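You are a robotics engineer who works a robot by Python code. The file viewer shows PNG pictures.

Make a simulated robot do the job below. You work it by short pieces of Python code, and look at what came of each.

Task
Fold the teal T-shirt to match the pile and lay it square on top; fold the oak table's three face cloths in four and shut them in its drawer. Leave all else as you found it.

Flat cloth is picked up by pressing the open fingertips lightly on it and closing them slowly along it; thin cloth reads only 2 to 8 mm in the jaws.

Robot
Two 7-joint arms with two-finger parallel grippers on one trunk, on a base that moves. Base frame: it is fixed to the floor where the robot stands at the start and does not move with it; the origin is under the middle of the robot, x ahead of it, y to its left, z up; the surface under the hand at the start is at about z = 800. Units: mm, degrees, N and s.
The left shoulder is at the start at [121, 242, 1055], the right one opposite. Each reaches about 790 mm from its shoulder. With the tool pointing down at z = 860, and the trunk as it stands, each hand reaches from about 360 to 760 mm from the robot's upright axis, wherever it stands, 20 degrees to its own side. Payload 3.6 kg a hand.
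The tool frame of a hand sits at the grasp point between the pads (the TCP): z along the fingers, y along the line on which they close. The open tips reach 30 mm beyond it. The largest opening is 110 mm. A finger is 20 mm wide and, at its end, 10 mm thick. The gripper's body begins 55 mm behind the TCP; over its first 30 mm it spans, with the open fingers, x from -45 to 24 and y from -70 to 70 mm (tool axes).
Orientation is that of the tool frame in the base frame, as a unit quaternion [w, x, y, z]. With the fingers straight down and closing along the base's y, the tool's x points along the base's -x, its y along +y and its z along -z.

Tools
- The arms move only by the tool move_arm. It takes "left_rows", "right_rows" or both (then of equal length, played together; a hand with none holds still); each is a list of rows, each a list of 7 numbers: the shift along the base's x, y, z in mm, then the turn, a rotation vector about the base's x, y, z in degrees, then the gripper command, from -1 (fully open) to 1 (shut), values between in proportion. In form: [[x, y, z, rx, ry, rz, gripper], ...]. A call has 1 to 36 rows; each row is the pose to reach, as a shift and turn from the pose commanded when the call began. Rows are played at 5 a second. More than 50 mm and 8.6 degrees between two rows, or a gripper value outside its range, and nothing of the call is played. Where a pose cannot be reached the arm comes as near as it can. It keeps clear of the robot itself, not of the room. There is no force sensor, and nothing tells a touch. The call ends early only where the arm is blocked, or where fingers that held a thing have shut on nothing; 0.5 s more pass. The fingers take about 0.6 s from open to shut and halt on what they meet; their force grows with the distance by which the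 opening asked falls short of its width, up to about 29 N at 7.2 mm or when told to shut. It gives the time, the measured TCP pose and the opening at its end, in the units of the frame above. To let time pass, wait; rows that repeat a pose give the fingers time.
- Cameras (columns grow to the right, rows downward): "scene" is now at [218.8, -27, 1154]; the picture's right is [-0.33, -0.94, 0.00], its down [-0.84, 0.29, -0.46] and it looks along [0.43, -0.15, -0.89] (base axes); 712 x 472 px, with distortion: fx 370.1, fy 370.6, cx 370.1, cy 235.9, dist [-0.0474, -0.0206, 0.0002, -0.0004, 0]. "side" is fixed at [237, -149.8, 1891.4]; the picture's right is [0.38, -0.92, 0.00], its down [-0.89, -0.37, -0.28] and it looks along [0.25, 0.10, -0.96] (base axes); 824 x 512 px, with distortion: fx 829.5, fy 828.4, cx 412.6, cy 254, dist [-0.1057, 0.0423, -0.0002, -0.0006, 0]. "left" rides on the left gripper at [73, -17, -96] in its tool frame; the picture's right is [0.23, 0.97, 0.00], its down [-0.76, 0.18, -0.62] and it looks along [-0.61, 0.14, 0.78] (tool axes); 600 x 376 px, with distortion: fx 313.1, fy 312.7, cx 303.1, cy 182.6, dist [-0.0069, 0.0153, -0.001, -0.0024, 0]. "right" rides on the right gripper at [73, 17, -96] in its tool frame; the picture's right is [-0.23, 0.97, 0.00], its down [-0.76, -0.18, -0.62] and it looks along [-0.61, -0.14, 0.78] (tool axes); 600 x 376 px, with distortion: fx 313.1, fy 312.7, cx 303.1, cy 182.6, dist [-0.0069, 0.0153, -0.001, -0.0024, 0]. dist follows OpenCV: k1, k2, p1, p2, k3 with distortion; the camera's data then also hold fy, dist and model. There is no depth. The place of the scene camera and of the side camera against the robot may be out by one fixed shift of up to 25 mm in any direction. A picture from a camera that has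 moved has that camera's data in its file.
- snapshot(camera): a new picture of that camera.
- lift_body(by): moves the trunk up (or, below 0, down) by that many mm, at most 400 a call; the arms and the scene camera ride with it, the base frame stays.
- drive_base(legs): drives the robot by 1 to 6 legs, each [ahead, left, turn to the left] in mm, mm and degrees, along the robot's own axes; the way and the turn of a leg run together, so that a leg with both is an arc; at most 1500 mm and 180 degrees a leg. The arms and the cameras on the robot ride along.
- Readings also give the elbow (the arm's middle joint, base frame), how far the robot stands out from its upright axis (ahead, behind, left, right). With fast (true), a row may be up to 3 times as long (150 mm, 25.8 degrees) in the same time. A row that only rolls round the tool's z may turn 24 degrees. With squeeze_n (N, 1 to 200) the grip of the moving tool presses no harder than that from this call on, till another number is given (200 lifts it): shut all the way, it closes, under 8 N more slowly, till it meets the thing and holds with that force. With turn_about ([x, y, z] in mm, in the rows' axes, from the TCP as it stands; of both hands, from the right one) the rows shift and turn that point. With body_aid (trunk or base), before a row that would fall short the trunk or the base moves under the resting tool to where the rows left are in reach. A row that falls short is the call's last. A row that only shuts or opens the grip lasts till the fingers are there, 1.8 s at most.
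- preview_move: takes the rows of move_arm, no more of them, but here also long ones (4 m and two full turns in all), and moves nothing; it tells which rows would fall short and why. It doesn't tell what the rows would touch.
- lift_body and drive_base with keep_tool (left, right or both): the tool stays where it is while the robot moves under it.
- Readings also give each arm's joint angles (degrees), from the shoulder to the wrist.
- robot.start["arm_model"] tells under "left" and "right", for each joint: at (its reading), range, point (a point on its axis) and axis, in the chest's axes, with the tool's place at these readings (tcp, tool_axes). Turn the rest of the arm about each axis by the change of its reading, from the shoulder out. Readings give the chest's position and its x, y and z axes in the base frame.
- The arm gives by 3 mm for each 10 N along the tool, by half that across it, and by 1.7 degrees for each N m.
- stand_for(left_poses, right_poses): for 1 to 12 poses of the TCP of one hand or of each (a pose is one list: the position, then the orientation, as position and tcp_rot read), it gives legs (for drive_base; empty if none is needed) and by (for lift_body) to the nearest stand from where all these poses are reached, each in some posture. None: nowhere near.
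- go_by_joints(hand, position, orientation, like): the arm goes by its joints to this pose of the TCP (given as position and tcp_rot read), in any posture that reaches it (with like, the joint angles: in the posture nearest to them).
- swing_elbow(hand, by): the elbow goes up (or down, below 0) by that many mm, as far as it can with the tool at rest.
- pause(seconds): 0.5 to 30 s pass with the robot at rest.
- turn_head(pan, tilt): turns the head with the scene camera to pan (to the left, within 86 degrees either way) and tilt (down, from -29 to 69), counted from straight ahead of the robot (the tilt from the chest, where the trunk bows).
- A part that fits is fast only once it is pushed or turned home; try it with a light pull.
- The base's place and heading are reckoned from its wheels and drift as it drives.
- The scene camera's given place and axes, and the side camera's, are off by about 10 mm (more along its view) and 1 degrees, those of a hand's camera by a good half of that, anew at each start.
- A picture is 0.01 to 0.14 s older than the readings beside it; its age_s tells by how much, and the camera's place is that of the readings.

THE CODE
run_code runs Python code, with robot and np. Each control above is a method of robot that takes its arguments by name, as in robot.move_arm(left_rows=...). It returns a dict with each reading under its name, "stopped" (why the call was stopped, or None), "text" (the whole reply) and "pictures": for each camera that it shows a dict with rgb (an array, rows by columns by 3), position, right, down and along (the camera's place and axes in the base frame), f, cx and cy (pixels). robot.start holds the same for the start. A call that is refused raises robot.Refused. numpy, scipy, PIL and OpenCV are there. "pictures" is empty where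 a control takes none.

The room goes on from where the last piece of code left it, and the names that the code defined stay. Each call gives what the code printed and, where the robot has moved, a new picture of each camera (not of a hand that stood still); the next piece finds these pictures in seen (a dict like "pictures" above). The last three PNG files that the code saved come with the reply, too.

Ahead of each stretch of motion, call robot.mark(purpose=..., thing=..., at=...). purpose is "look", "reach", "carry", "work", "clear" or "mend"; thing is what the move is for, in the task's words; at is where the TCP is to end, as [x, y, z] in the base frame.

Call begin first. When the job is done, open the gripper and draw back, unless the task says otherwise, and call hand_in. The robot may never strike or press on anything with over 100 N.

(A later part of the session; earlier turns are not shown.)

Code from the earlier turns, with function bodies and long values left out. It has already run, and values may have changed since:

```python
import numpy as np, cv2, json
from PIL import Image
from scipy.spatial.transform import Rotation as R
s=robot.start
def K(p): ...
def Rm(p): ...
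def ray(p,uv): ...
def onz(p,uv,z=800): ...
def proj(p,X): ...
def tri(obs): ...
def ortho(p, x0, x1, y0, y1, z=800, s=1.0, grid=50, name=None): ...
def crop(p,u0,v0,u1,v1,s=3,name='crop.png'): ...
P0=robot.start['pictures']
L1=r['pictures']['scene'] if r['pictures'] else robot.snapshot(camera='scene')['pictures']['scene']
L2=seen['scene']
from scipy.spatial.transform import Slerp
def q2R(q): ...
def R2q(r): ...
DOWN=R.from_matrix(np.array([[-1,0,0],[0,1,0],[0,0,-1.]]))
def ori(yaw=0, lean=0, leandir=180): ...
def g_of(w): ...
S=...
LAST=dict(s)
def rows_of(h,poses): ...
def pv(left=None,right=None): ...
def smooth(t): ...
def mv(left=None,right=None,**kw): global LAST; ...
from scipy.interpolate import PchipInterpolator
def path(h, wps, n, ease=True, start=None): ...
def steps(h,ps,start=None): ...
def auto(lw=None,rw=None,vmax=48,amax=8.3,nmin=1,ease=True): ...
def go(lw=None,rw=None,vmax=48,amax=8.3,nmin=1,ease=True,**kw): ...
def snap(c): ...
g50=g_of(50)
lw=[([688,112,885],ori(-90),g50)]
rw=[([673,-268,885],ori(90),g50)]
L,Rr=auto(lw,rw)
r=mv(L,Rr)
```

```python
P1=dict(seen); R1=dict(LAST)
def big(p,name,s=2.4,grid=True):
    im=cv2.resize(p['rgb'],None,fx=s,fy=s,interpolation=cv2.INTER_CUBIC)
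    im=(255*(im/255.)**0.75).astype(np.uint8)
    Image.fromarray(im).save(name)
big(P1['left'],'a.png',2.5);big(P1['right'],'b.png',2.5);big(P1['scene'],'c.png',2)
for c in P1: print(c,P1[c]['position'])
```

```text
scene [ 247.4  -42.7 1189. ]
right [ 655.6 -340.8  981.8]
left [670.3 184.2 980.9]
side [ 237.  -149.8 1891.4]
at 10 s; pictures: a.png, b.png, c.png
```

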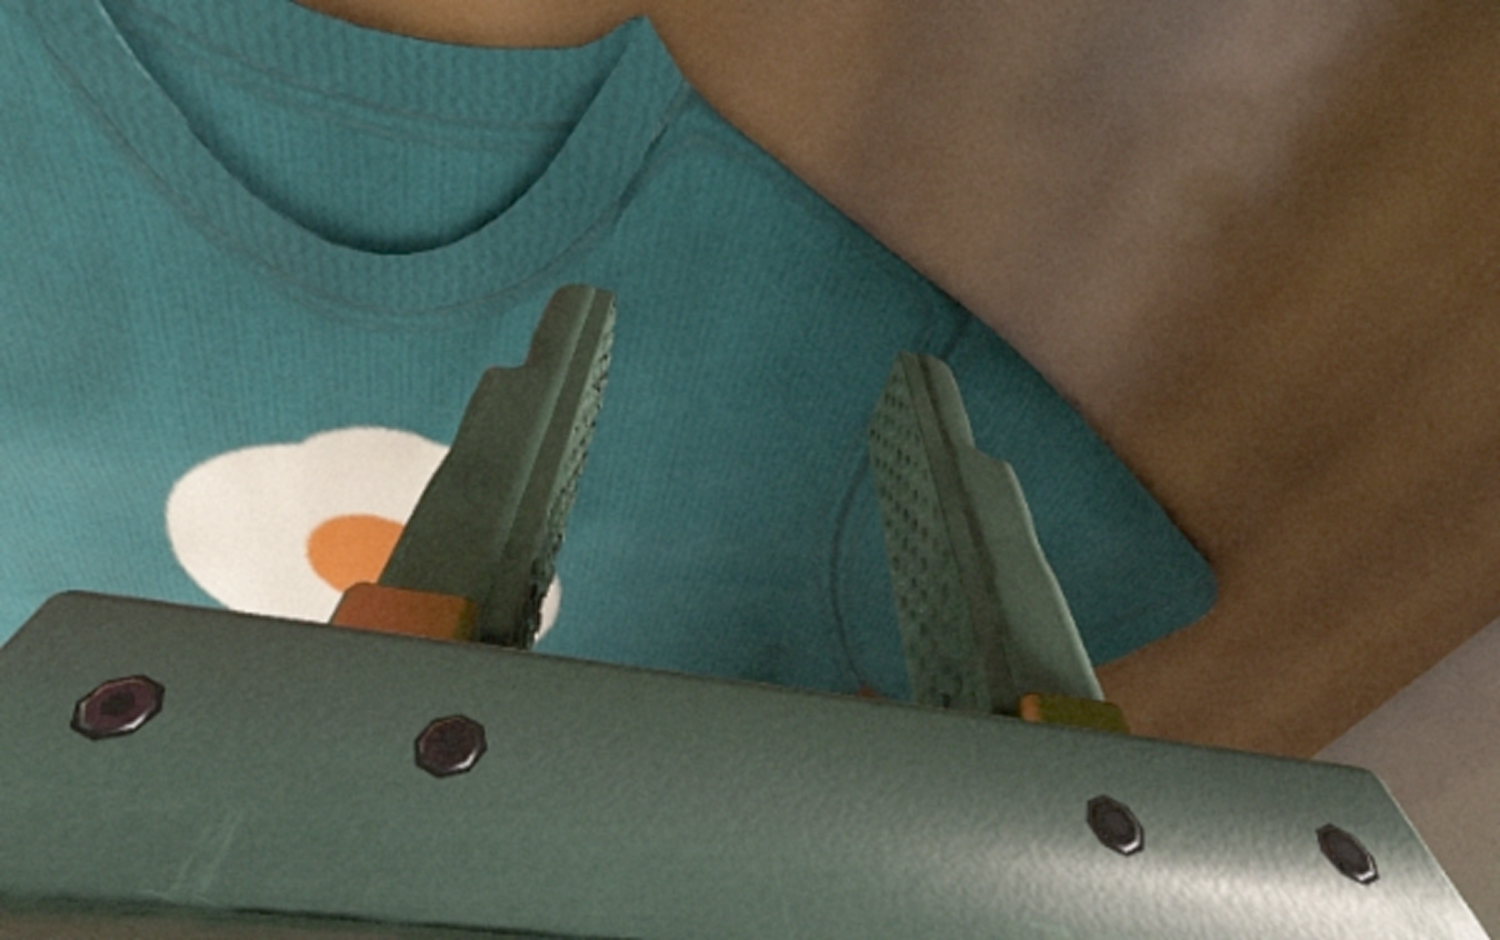

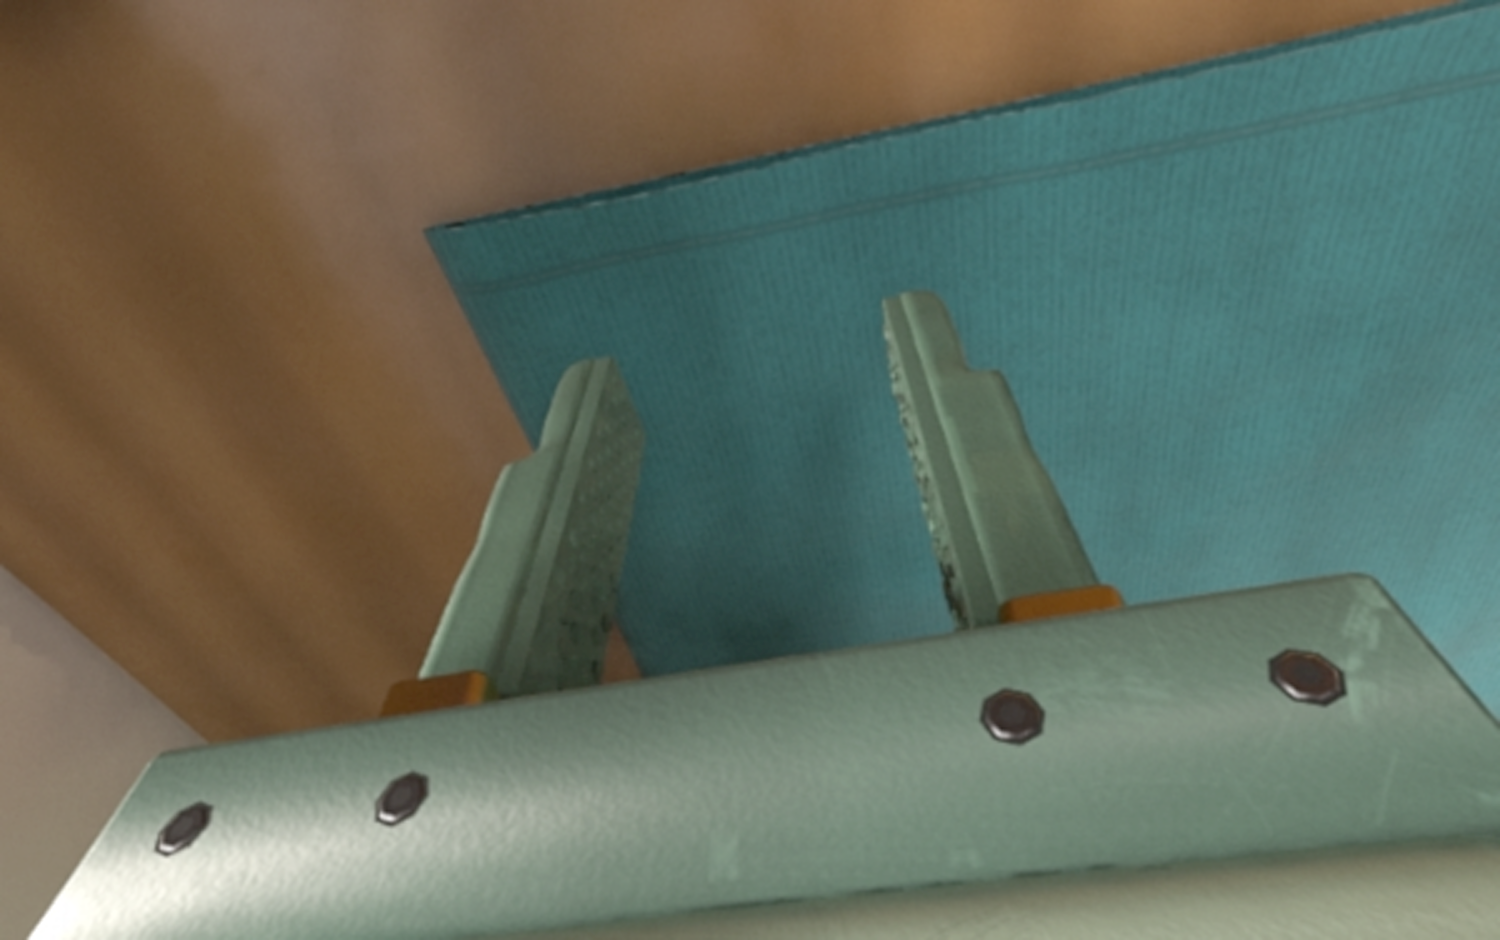

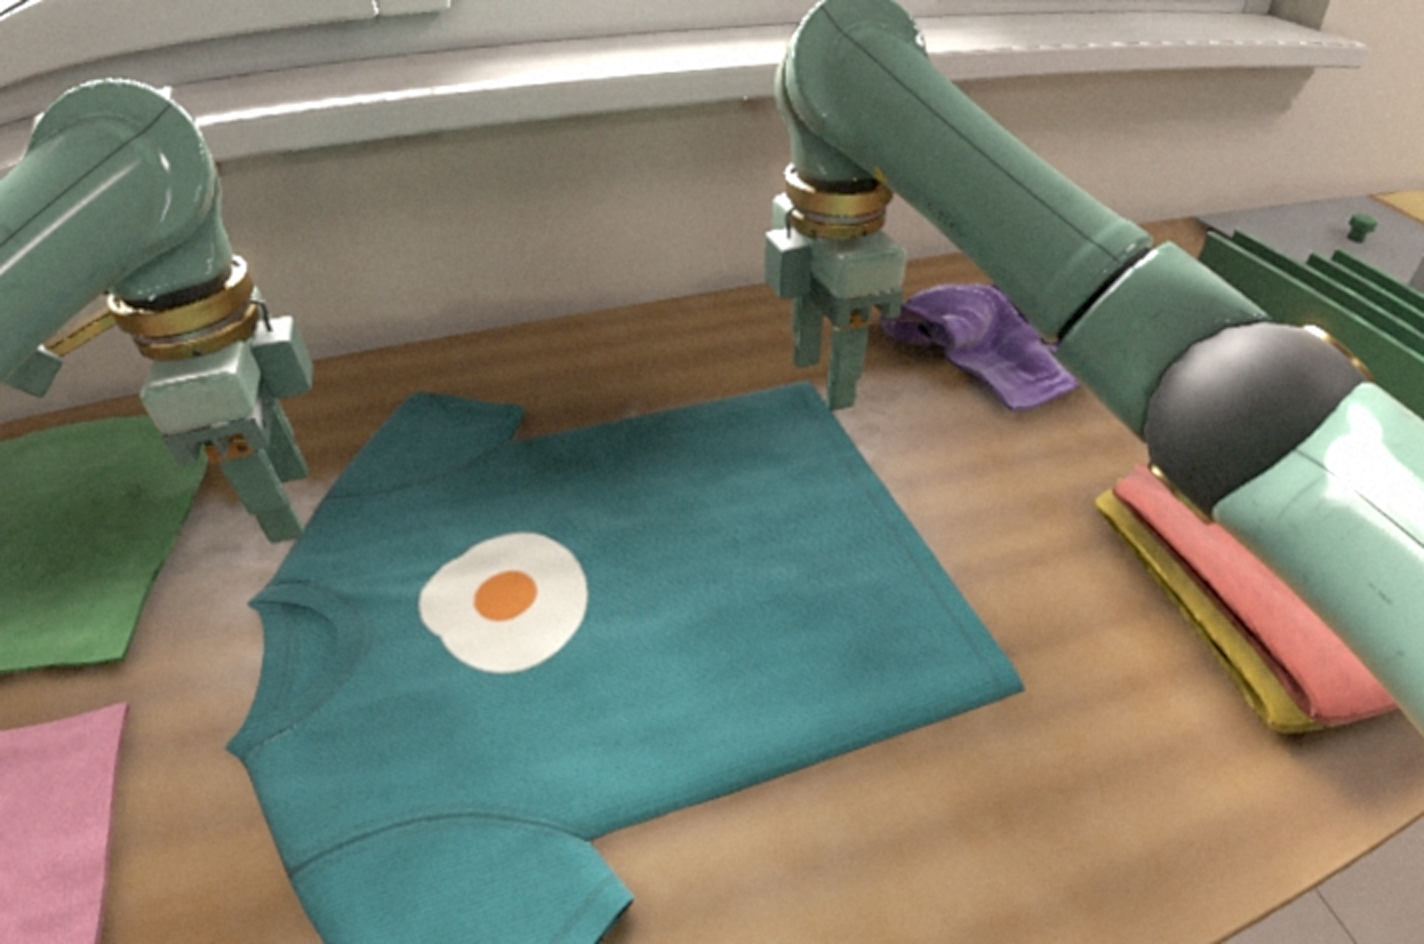

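```python
from scipy.optimize import least_squares
def U(uv,s): return ((uv[0]+.5)/s-.5,(uv[1]+.5)/s-.5)
OBS=[]
def add(cam,p,d,s=1):
    for k,uv in d.items(): OBS.append((cam,p,k,U(uv,s)))
add('left',P1['left'],dict(cfar=(645,16),fst=(1218,590)),2.5)
add('right',P1['right'],dict(hfar=(425,231)),2.5)
add('scene',P1['scene'],dict(hnear=(1024,689),hfar=(808,382),yolk=(505,596),cnear=(226,748),cfar=(249,603),pink=(127,703),green=(124,658),fst=(415,392),fsi=(523,407),nsi=(634,901)),2)
add('scene',P0['scene'],dict(nst=(258,331),nsi=(335,254),yolk=(267,118),pink=(86,168),pink2=(75,403),hnear=(530,174),hfar=(433,13),cnear=(138,187),cfar=(139,121),green=(81,150)))
add('side',P0['side'],dict(nst=(313,368),nsi=(392,357),yolk=(429.5,213),pink=(280,156),pink2=(192,328),hfar=(657,192),cnear=(306,204),hnear=(573,407),cfar=(340,139),green=(285,133),fst=(467,52),fsi=(510,104),pink3=(24,255),pink4=(119,93),green2=(134,59)))
add('left',P0['left'],dict(nst=(283,22),nsi=(185,56),yolk=(205.5,206),pink=(358,230),pink2=(457,49),cnear=(328,197),green=(356,246)))
add('right',P0['right'],dict(hnear=(254,134)))
add('scene',L1,dict(hnear=(654,707),hfar=(367,492),yolk=(74,869)),2)
add('scene',L2,dict(pink2=(379,428),pink3=(275,270),pink4=(421,211),green2=(444,198),cfar=(568,367)))
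def toolpt(rd,h,v): return np.array(rd[h+'_position'])+q2R(rd[h+'_tcp_rot']).apply(v)
FIX=[]
for cam,a,b in (('left',(613,293),(900,352)),('right',(609,358),(884,298))):
    w=R1[cam+'_width']/2
    FIX+= [(cam,P1[cam],toolpt(R1,cam,[9,-w,30]),U(a,2.5),2.5),(cam,P1[cam],toolpt(R1,cam,[9,w,30]),U(b,2.5),2.5)]
FIX+=[('scene',P1['scene'],toolpt(R1,'left',[0,-32,30]),U((287,540),2),2.),('scene',P1['scene'],toolpt(R1,'right',[0,32,30]),U((842,408),2),2.)]
for f in FIX: print(f[0],f[2],proj(f[1],f[2]),f[3])
CAMS=['scene','side','left','right']
def corr(p,cam,C):
    c=C[cam]; q=dict(p); M=Rm(p)
    q['position']=np.array(p['position'])+c[3:6]@M+(C['shift'] if cam in('scene','side') else 0)
    M2=R.from_rotvec(np.radians(c[:3])).as_matrix()@M
    q['right'],q['down'],q['along']=M2
    return q
names=sorted({o[2] for o in OBS})
def unpack(x):
    C={c:x[6*i:6*i+6] for i,c in enumerate(CAMS)}; C['shift']=x[24:27]
    return C,x[27],x[28:].reshape(-1,3)
def res(x):
    C,zt,X=unpack(x); out=[]
    for cam,p,k,uv in OBS: out+=list((proj(corr(p,cam,C),X[names.index(k)])[0]-uv)/(1.2 if cam in('scene','side') else 2.0))
    for cam,p,Y,uv,sg in FIX: out+=list((proj(corr(p,cam,C),Y)[0]-uv)/sg)
    for c in CAMS:
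        sg=1 if c in('scene','side') else .55
        out+=list(C[c][:3]/(0.7*sg))+list(C[c][3:]/(np.array([6,6,9])*sg))
    out+=list(C['shift']/12); out+=list((X[:,2]-zt)/2); out.append((zt-802)/10)
    return np.array(out)
X0=np.array([np.mean([onz(p,uv)[0] for c,p,k,uv in OBS if k==n],0) for n in names])
sol=least_squares(res,np.r_[np.zeros(27),800,X0.ravel()])
CAL,zt,X=unpack(sol.x); print(CAL,zt,sol.cost, np.sqrt(np.linalg.inv(sol.jac.T@sol.jac)[27,27]))
PT=dict(zip(names,X))
for n in names: print(n,PT[n].round(1))
rr=res(sol.x)
for i,o in enumerate(OBS):
    if np.abs(rr[2*i:2*i+2]).max()>1.5: print(o[0],o[2],rr[2*i:2*i+2])
print(rr[2*len(OBS):2*len(OBS)+2*len(FIX)])
def cc(cam,p=None): return corr(p if p is not None else seen[cam],cam,CAL)
```

```text
left [662.46  120.744 855.204] [[251.418 109.143]] (244.9, 116.9)
left [712.459 120.886 855.345] [[360.884 132.479]] (359.7, 140.5)
right [ 696.889 -277.27   855.53 ] [[246.854 132.334]] (243.3, 142.9)
right [ 647.29 -277.13  855.67] [[355.013 109.495]] (353.3, 118.9)
scene [655.485 111.725 855.21 ] [[137.491 261.849]] (143.25, 269.75)
scene [ 640.115 -268.109  855.691] [[410.739 200.347]] (420.75, 203.75)
{'scene': array([  2.886,  -2.406,   2.167,  -8.916, -14.406,  10.827]), 'side': array([ 0.649,  0.352, -1.356, -0.505, -1.641, 16.664]), 'left': array([ 0.893,  0.439, -0.346,  1.165, -6.636,  6.346]), 'right': array([ 0.188,  0.167, -0.439,  1.38 , -4.22 , -3.469]), 'shift': array([17.5  , 15.031, 24.136])} 802.4445723112705 753.4404390543325 1.9805866515506867
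cfar [652.6 151.2 787. ]
cnear [549.  156.8 801.8]
fsi [796.2 -60.5 801.8]
fst [857.5  26.7 800.5]
green [635.5 226.6 798.7]
green2 [672.9 487.  806.2]
hfar [ 741.7 -296.8  805.7]
hnear [ 416.6 -286.3  809.6]
nsi [394.9 -38.  803.9]
nst [341.9  55.3 803. ]
pink [600.6 219.2 799.9]
pink2 [330.9 231.1 805.8]
pink3 [341.4 499.1 803. ]
pink4 [614.2 483.1 805.3]
yolk [600.5  -9.3 804.6]
left cfar [-2.167 -4.159]
left fst [-2.839 -1.094]
right hfar [ 1.179 -3.928]
scene hnear [-5.147  3.63 ]
scene hfar [-3.314  1.3  ]
scene yolk [-1.537  1.063]
scene cfar [1.96  6.457]
scene fst [-1.589 -3.155]
scene nsi [0.699 3.111]
scene yolk [1.823 0.595]
scene pink [-0.383 -2.832]
scene pink2 [ 1.492 -4.309]
scene hnear [-0.496  7.477]
scene cfar [3.994 4.1  ]
scene green [-0.37  -4.453]
side pink [-0.834  1.707]
side hnear [2.978 0.355]
side cfar [-1.993  5.471]
side green [-0.722  2.183]
side pink3 [ 1.349 -1.634]
side pink4 [ 1.039 -2.049]
side green2 [ 1.196 -2.432]
left nst [0.813 2.377]
left nsi [0.04  2.079]
left pink2 [0.628 4.353]
left green [-0.056 -1.507]
right hnear [-1.464  4.722]
scene hnear [-0.133 -3.674]
scene hfar [-3.594 -3.851]
scene pink2 [-6.536  3.124]
scene pink3 [-2.165  0.485]
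scene pink4 [-2.495  2.387]
scene green2 [-3.031  3.213]
scene cfar [ 19.392 -18.161]
[ 1.231  0.023  1.423 -0.198  1.022 -0.38  -0.868  0.161 -2.51  -1.212 -2.623  3.091]
at 10 s; pictures: none, as the robot has not moved
```

```python
OBS=[(c,p,('cnear' if (p is L2 and k=='cfar') else k),uv) for c,p,k,uv in OBS]
sol=least_squares(res,np.r_[np.zeros(27),800,X0.ravel()],loss='soft_l1',f_scale=1.5)
CAL,zt,X=unpack(sol.x); print(CAL,zt,sol.cost, np.sqrt(np.linalg.inv(sol.jac.T@sol.jac)[27,27]))
PT=dict(zip(names,X))
for n in names: print(n,PT[n].round(1))
rr=res(sol.x)
for i,o in enumerate(OBS):
    if np.abs(rr[2*i:2*i+2]).max()>1.5: print(o[0],o[2],rr[2*i:2*i+2])
print(rr[2*len(OBS):2*len(OBS)+2*len(FIX)])
ortho(cc('side'),200,950,-700,600,z=zt,s=1,name='a.png')
ortho(cc('scene',L1),200,650,-750,-250,z=zt+35,s=2,name='b.png')
ortho(cc('side'),200,650,-750,-250,z=zt+35,s=2,name='c.png')
```

```text
{'scene': array([-0.01 ,  0.344,  0.716,  2.46 ,  2.998,  7.499]), 'side': array([-0.269,  0.627, -0.35 , -2.414,  4.108, -3.157]), 'left': array([ 0.551,  0.109,  0.104,  1.05 , -5.233,  3.03 ]), 'right': array([-0.024, -0.002, -0.123,  0.994, -3.89 , -2.079]), 'shift': array([9.979, 6.676, 8.428])} 806.1030464582827 28.774856762182775 2.4551763214608533
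cfar [655.2 153.2 804.6]
cnear [543.6 157.1 805.9]
fsi [797.1 -53.9 806.6]
fst [856.3  34.5 807.1]
green [631.9 229.8 805.3]
green2 [659.3 496.6 806.6]
hfar [ 743.3 -294.8  808.2]
hnear [ 416.6 -283.6  805.2]
nsi [389.4 -38.1 806.1]
nst [336.   52.7 806. ]
pink [596.2 221.2 805.6]
pink2 [321.5 227.9 805.6]
pink3 [324.9 498.9 806. ]
pink4 [599.7 490.9 806. ]
yolk [597.1  -8.8 807.2]
right hfar [-0.357 -1.633]
scene hfar [-2.127 -0.89 ]
side fst [ 0.33  -1.789]
right hnear [0.38  2.905]
[ 1.391 -0.116  0.34  -0.142  0.851 -0.483 -0.581  0.211 -0.451 -2.1   -0.923  1.016]
at 10 s; pictures: a.png, b.png, c.png
```

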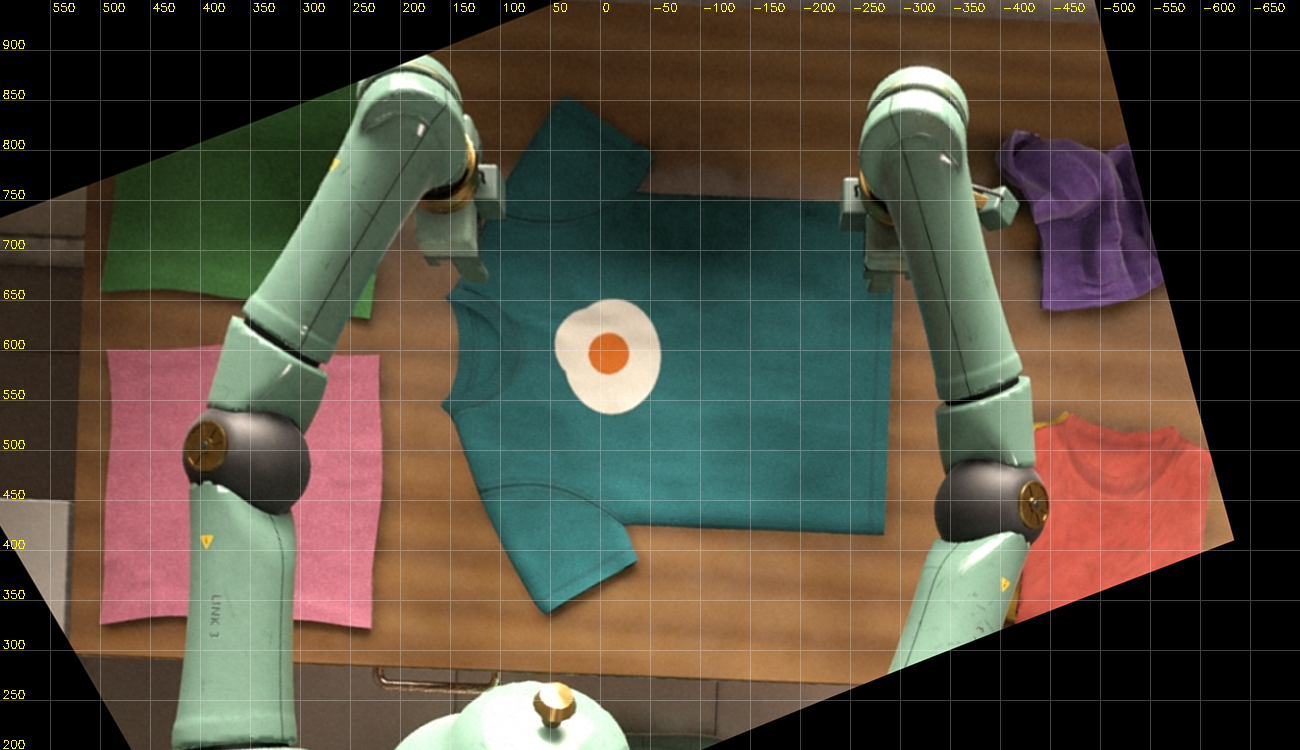

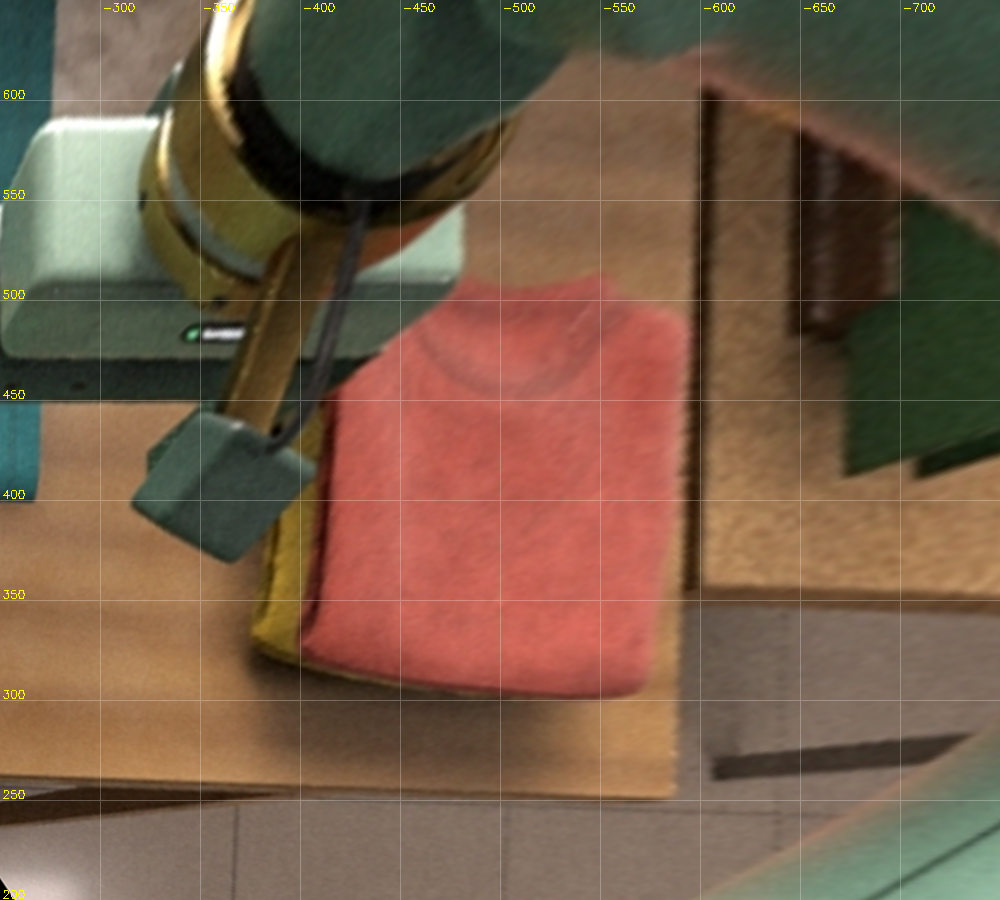

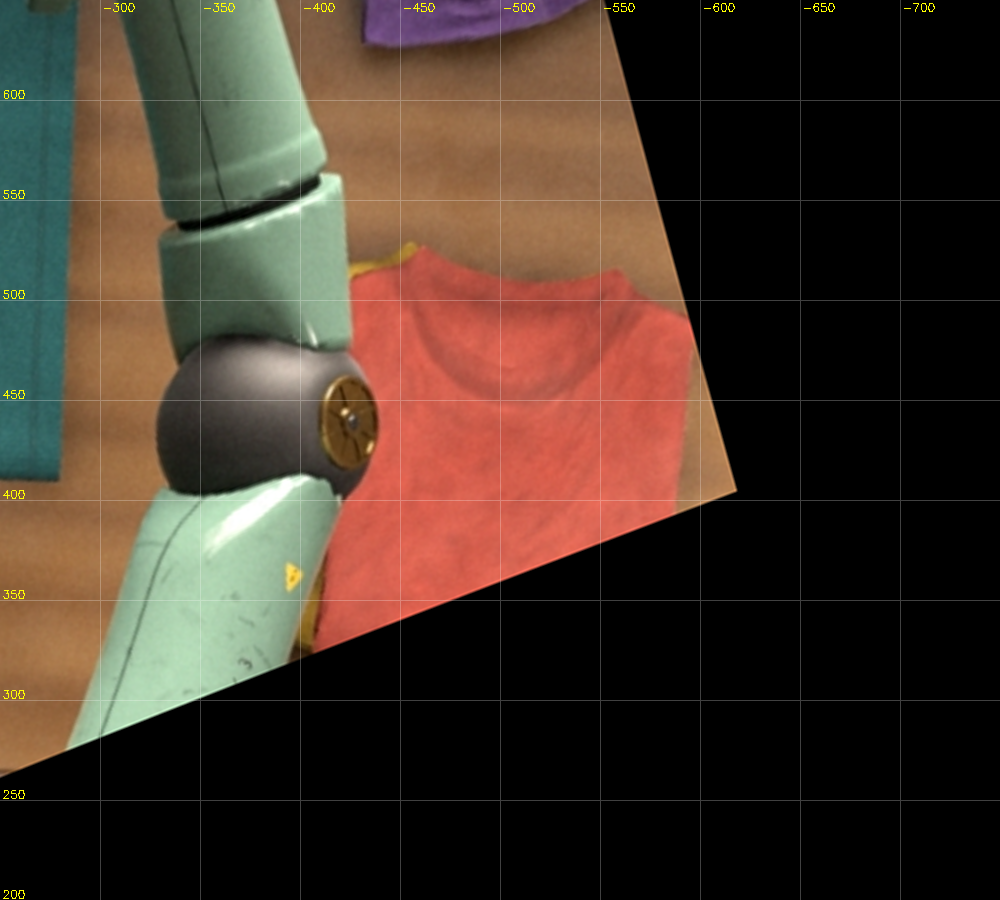

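```python
robot.mark(purpose="reach",thing="teal T-shirt",at=[687,103,831])
oL,oR=ori(-92),ori(88)
r=go([([687,103,852],oL,g50,.6),([687,103,838],oL,g50,1)],[([671,-274,852],oR,g50,.6),([671,-274,838],oR,g50,1)],nmin=4)
PA=dict(r['pictures'])
for z in (834,830):
    r=mv([([687,103,z],oL,g50)],[([671,-274,z],oR,g50)])
```

```text
left cmd [687. 103. 838.] err [-0.6 -0.4  1.6] rot err [-0.2  0.   0.1] w 50.0 q [97.8, 5.3, -72.0, 41.7, 110.2, -116.1, -18.9]
right cmd [ 671. -274.  838.] err [-0.6  0.3  0.4] rot err [0.1 0.2 0.1] w 49.6 q [83.9, 24.2, -44.3, 59.2, 104.3, -136.8, -15.6]
t 11.1 stopped None chest [103.1, 0.1, 1060.1]
left cmd [687 103 834] err [-0.8  0.   4.8] rot err [-0.2 -0.2  0.1] w 50.0 q [97.6, 5.4, -72.0, 42.0, 109.8, -115.6, -19.0]
right cmd [ 671 -274  834] err [-0.9  0.   0.7] rot err [0.1 0.2 0.1] w 49.6 q [83.5, 24.0, -44.2, 58.8, 103.3, -136.0, -16.5]
t 11.5 stopped None chest [102.2, -0.2, 1060.2]
left cmd [687 103 830] err [-0.9  0.1  8.6] rot err [-0.3 -0.5  0.1] w 50.0 q [97.5, 5.4, -71.9, 41.9, 109.4, -115.3, -19.4]
right cmd [ 671 -274  830] err [-1.5  0.5  2.5] rot err [0.1 0.1 0.1] w 49.6 q [83.1, 24.0, -44.1, 58.9, 102.7, -135.4, -16.9]
t 12.1 stopped None chest [101.2, -0.2, 1060.3]
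at 12 s; pictures: scene, right, left, side
```

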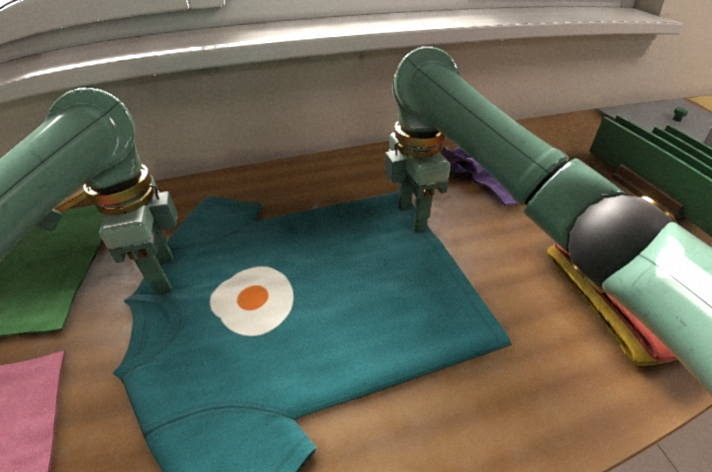

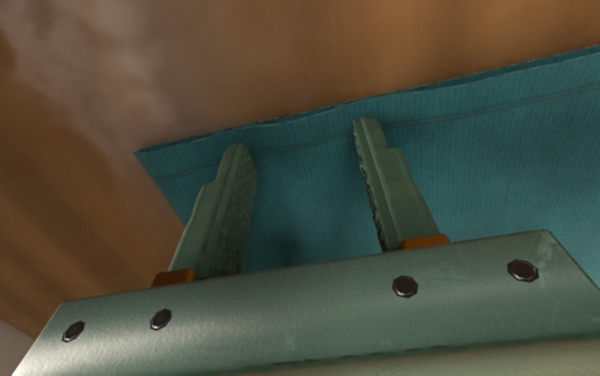

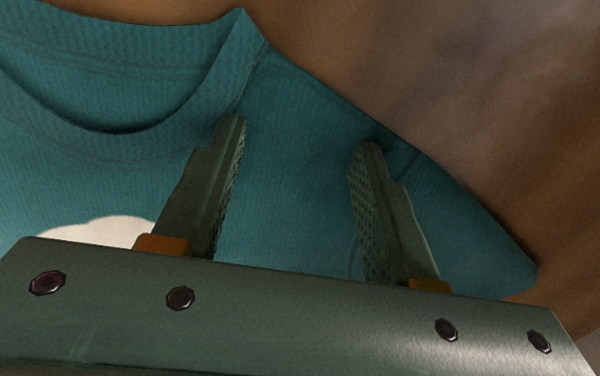

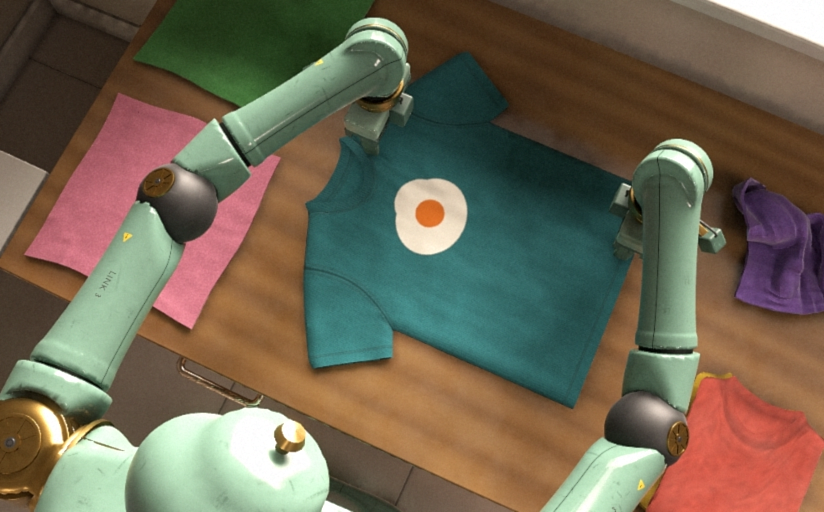

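```python
ws=[50,44,38,31,24,17,10,0,0]
r=mv([([687,103,836],oL,g_of(w)) for w in ws],[([671,-274,830],oR,g_of(w)) for w in ws])
big(r['pictures']['left'],'a.png',2);big(r['pictures']['right'],'b.png',2)
```

```text
left cmd [687 103 836] err [-1.  -0.3  3.1] rot err [-0.  -0.3  0.2] w 4.1 q [97.6, 5.3, -71.9, 42.1, 109.8, -116.0, -18.6]
right cmd [ 671 -274  830] err [-0.7  0.7  2.4] rot err [-0.2 -0.1  0.1] w 3.4 q [83.1, 24.2, -44.3, 59.5, 102.7, -135.6, -16.6]
t 15.9 stopped None chest [102.3, -0.3, 1059.7]
Traceback (most recent call last):
  File "code11", line 4, in <module>
    big(r['pictures']['left'],'a.png',2);big(r['pictures']['right'],'b.png',2)
        ~~~~~~~~~~~~~^^^^^^^^
KeyError: 'left'
at 16 s; pictures: scene, right, left, side
```

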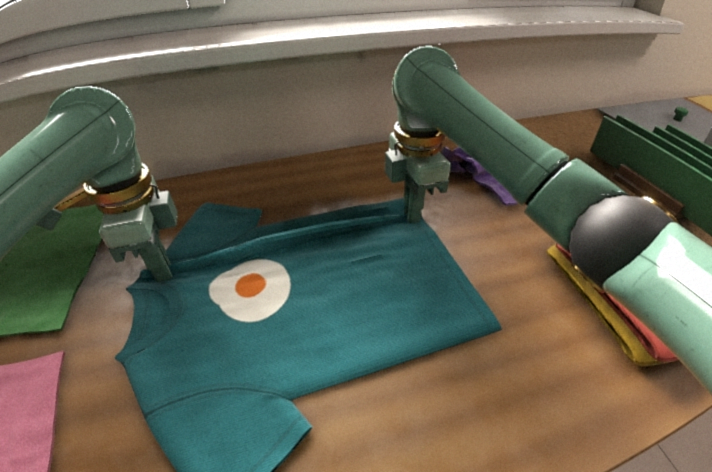

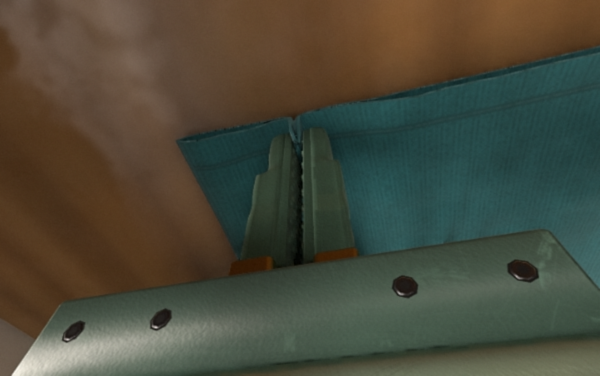

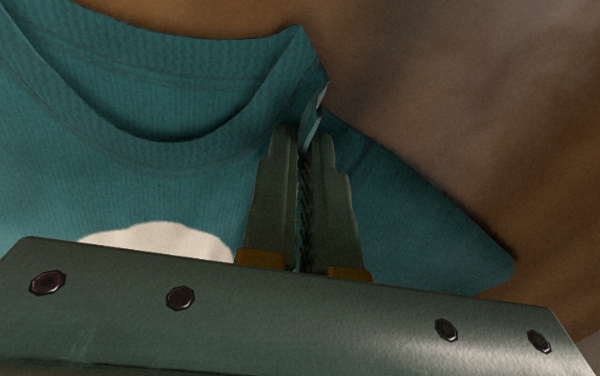

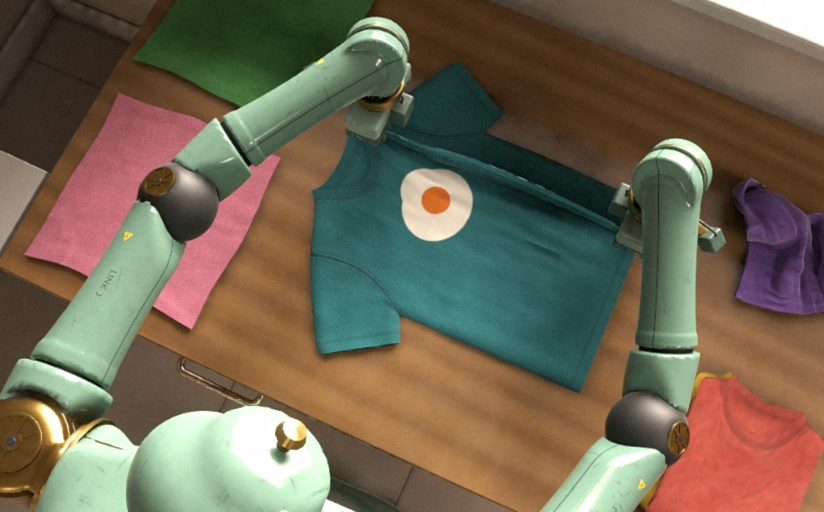

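```python
def tp(tip,r,g,t=None):
    p=np.array(tip,float)-r.apply([0,0,30])
    return (p,r,g) if t is None else (p,r,g,t)
ZL,ZR=808.5,802.5
def both(x,z,lean,t=None,dy=0):
    return (tp([x+8,103+dy,z+3],ori(-92,lean),1,t),tp([x-8,-274+dy,z-3],ori(88,lean),1,t))
up=[both(679,860,3),both(685,1000,25),both(735,1120,45),both(775,1155,52)]
lw,rw=zip(*up); Lu,Ru=auto(list(lw),list(rw),vmax=45); print(len(Lu)); pv(Lu,Ru)
for xe,le in ((425,25),(425,35),(440,35),(410,20),(450,40)):
    dn=[both(710,1115,50),both(610,1035,42),both(515,935,35),both(xe+25,850,le),both(xe,820,le)]
    lw2,rw2=zip(*dn); print(xe,le); pv([lw[1],lw[-1]]+list(lw2),[rw[1],rw[-1]]+list(rw2))
```

```text
11
every row is in reach
425 25
right hand would fall short: row 6, 7 (row 6: joint 4 at its end (1 is at the shoulder); short by 36.0 mm and 3.0 degrees; the last pose is in reach with the trunk moved by 50.0 mm; with body_aid the robot looks for a place from which the rows are in reach)
425 35
left hand would fall short: row 7 (row 7: joint 4 at its end (1 is at the shoulder); short by 14.0 mm and 0.0 degrees; the last pose is in reach with the trunk moved by 50.0 mm; with body_aid the robot looks for a place from which the rows are in reach)
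right hand would fall short: row 6, 7 (row 6: joint 4 at its end (1 is at the shoulder); short by 72.0 mm and 0.0 degrees; the last pose is in reach with the trunk moved by 100.0 mm; with body_aid the robot looks for a place from which the rows are in reach)
440 35
right hand would fall short: row 6, 7 (row 6: joint 4 at its end (1 is at the shoulder); short by 59.0 mm and 0.0 degrees; the last pose is in reach with the trunk moved by 100.0 mm; with body_aid the robot looks for a place from which the rows are in reach)
410 20
right hand would fall short: row 6, 7 (row 6: joint 4 at its end (1 is at the shoulder); short by 36.0 mm and 5.0 degrees; the last pose is in reach with the trunk moved by 50.0 mm; with body_aid the robot looks for a place from which the rows are in reach)
450 40
right hand would fall short: row 6, 7 (row 6: joint 4 at its end (1 is at the shoulder); short by 61.0 mm and 3.0 degrees; the last pose is in reach with the trunk moved by 100.0 mm; with body_aid the robot looks for a place from which the rows are in reach)
at 16 s; pictures: scene, side
```

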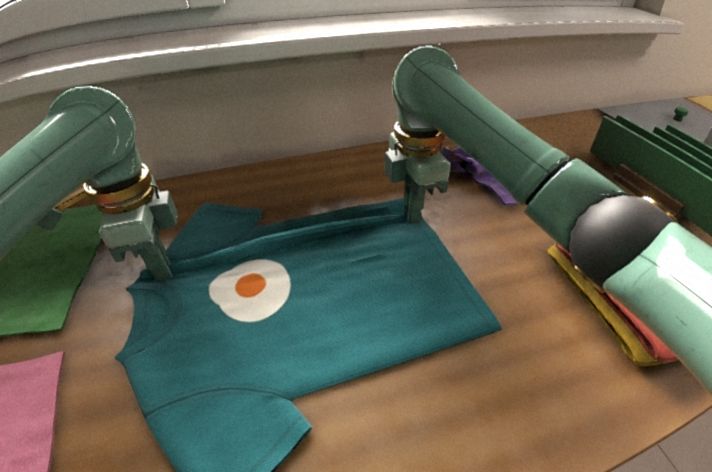

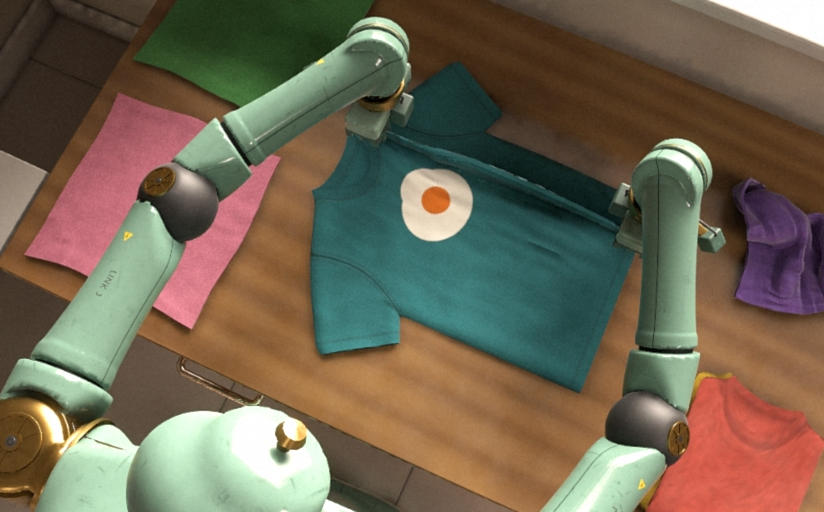

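```python
for xe,le in ((425,12),(440,18),(450,22),(440,14)):
    dn=[both(710,1115,48),both(610,1035,38),both(520,935,26),both(xe+25,850,le+2),both(xe,818,le)]
    lw2,rw2=zip(*dn); print(xe,le); pv([lw[1],lw[-1]]+list(lw2),[rw[1],rw[-1]]+list(rw2))
robot.mark(purpose="work",thing="teal T-shirt (turn over and fold the first side)",at=list(Lu[-1][0]))
Lu,Ru=auto(list(lw),list(rw),vmax=36)
r=mv(Lu,Ru)
```

```text
425 12
every row is in reach
440 18
every row is in reach
450 22
every row is in reach
440 14
every row is in reach
left cmd [ 759.4  103.  1176.5] err [-0.3 -0.2  0.9] rot err [ 0.2 -0.1 -0.1] w 3.7 q [120.8, 9.0, -63.2, 54.5, 79.4, -99.2, -22.5]
right cmd [ 743.4 -274.  1170.5] err [-0.6  0.4  0.5] rot err [0.  0.1 0.1] w 3.4 q [105.6, 23.7, -33.4, 69.2, 74.3, -113.3, -31.6]
t 19.0 stopped None chest [102.6, -0.3, 1060.2]
at 19 s; pictures: scene, right, left, side
```

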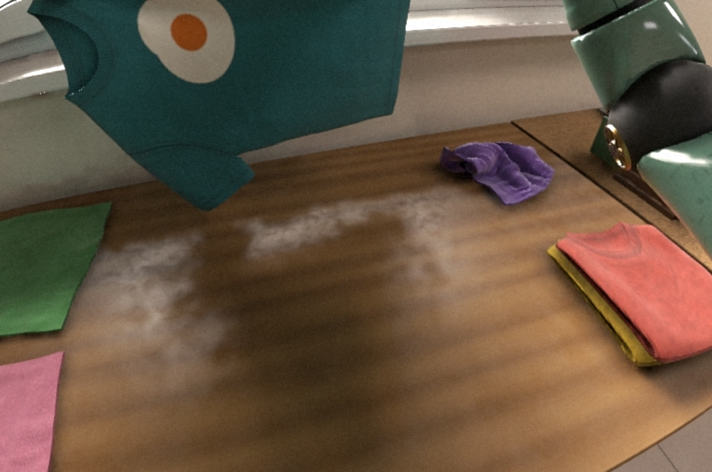

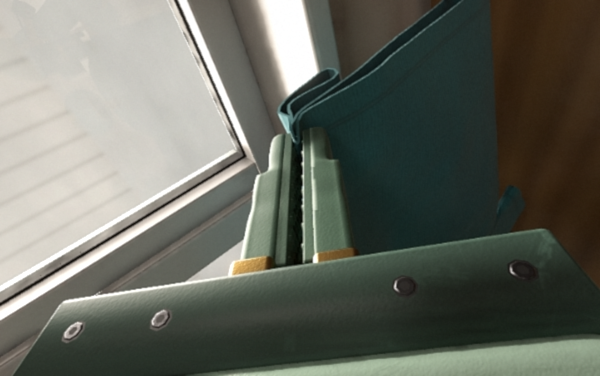

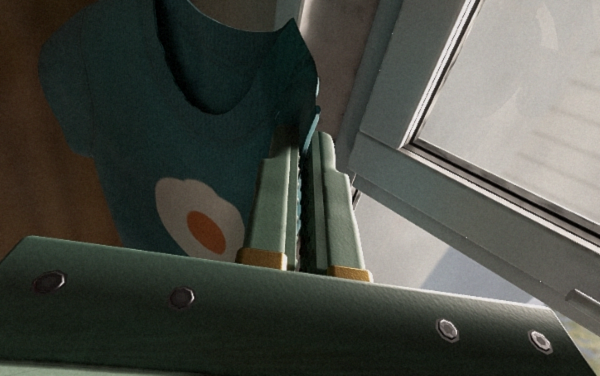

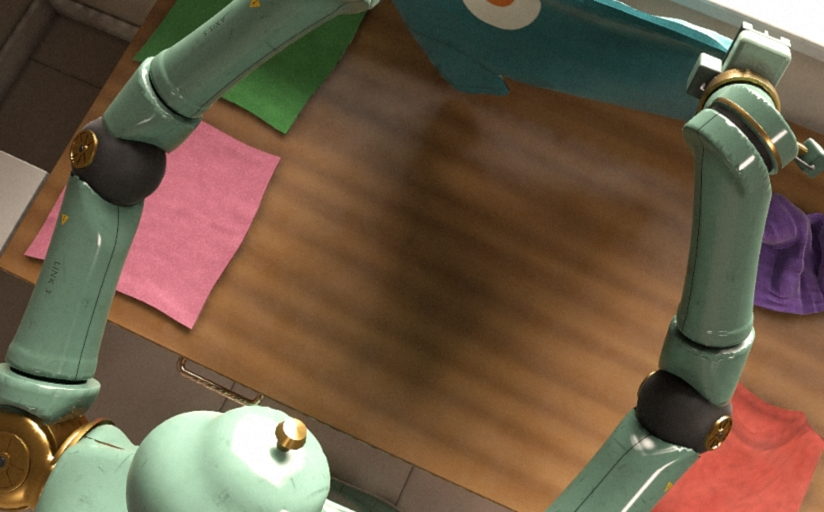

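```python
P2=dict(seen)
dn=[both(764,1133,50),both(700,1085,46),both(600,1003,36),both(510,912,24),both(447,843,14),both(424,819,12)]
lw2,rw2=zip(*dn); Ld,Rd=auto(list(lw2),list(rw2),vmax=30); print(len(Ld)); q=pv(Ld,Rd)
if 'every row' in q['text']:
    robot.mark(purpose="work",thing="teal T-shirt (lay face down, first side folded)",at=list(Ld[-1][0]))
    r=mv(Ld,Rd)
```

```text
20
every row is in reach
left cmd [425.8 103.  851.3] err [-1.1 -0.3  1.2] rot err [-0.3  0.1  0. ] w 3.7 q [101.0, 34.2, -88.2, 131.9, 111.7, -114.3, 42.8]
right cmd [ 409.8 -274.   845.3] err [-1.   0.3  0.6] rot err [ 0.  -0.1  0. ] w 3.4 q [59.9, 67.1, -44.4, 142.2, 111.9, -122.6, 19.2]
t 25.8 stopped None chest [102.3, -0.3, 1060.9]
at 26 s; pictures: scene, right, left, side
```

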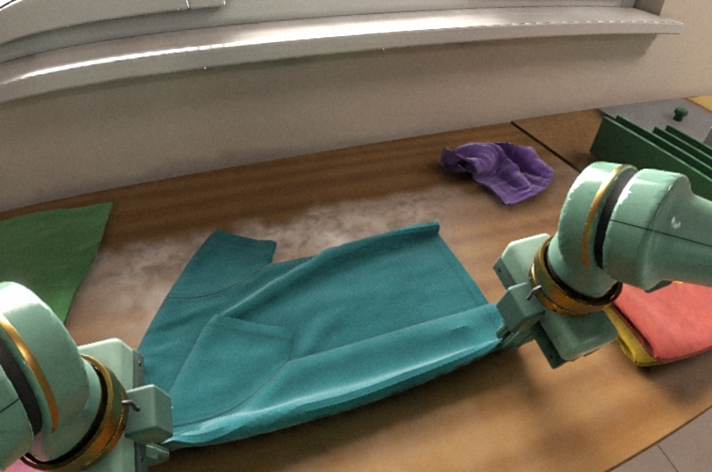

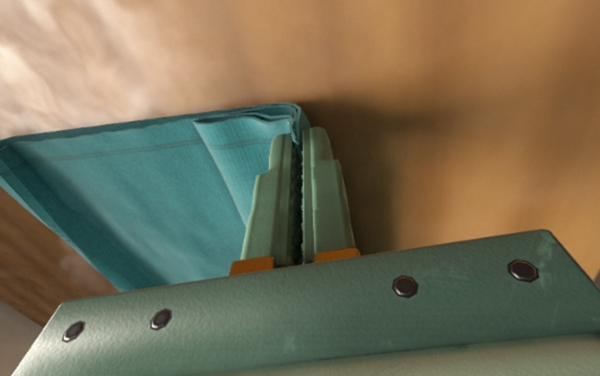

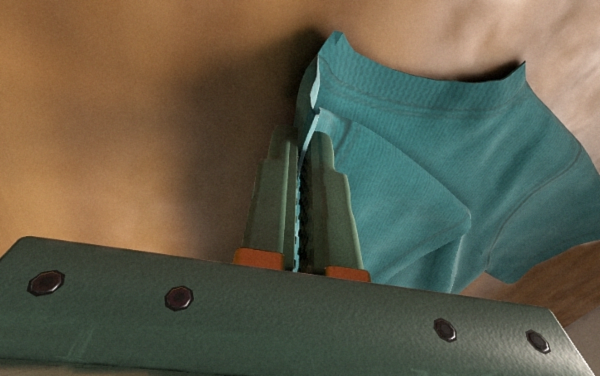

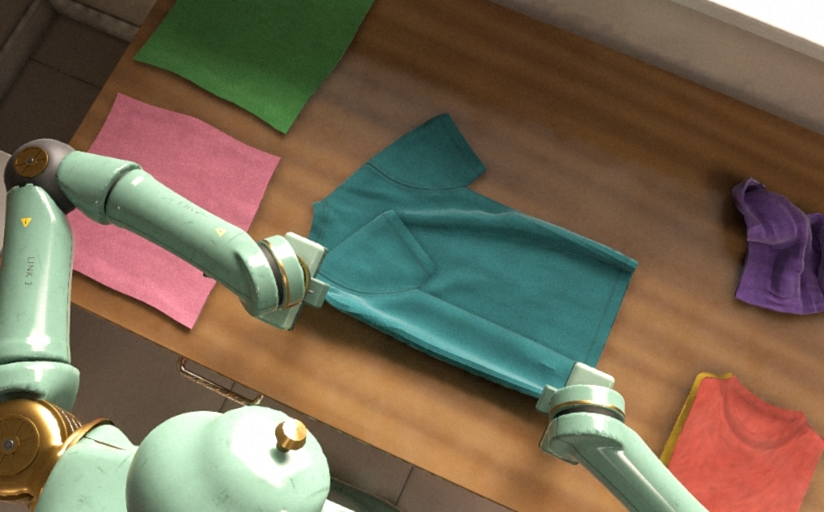

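```python
ortho(cc('side'),330,850,-350,220,z=808,s=2,name='a.png')
crop(seen['right'],0,60,320,300,4,'b.png')
crop(seen['scene'],130,200,520,460,3,'c.png')
```

```text
at 26 s; pictures: a.png, b.png, c.png
```

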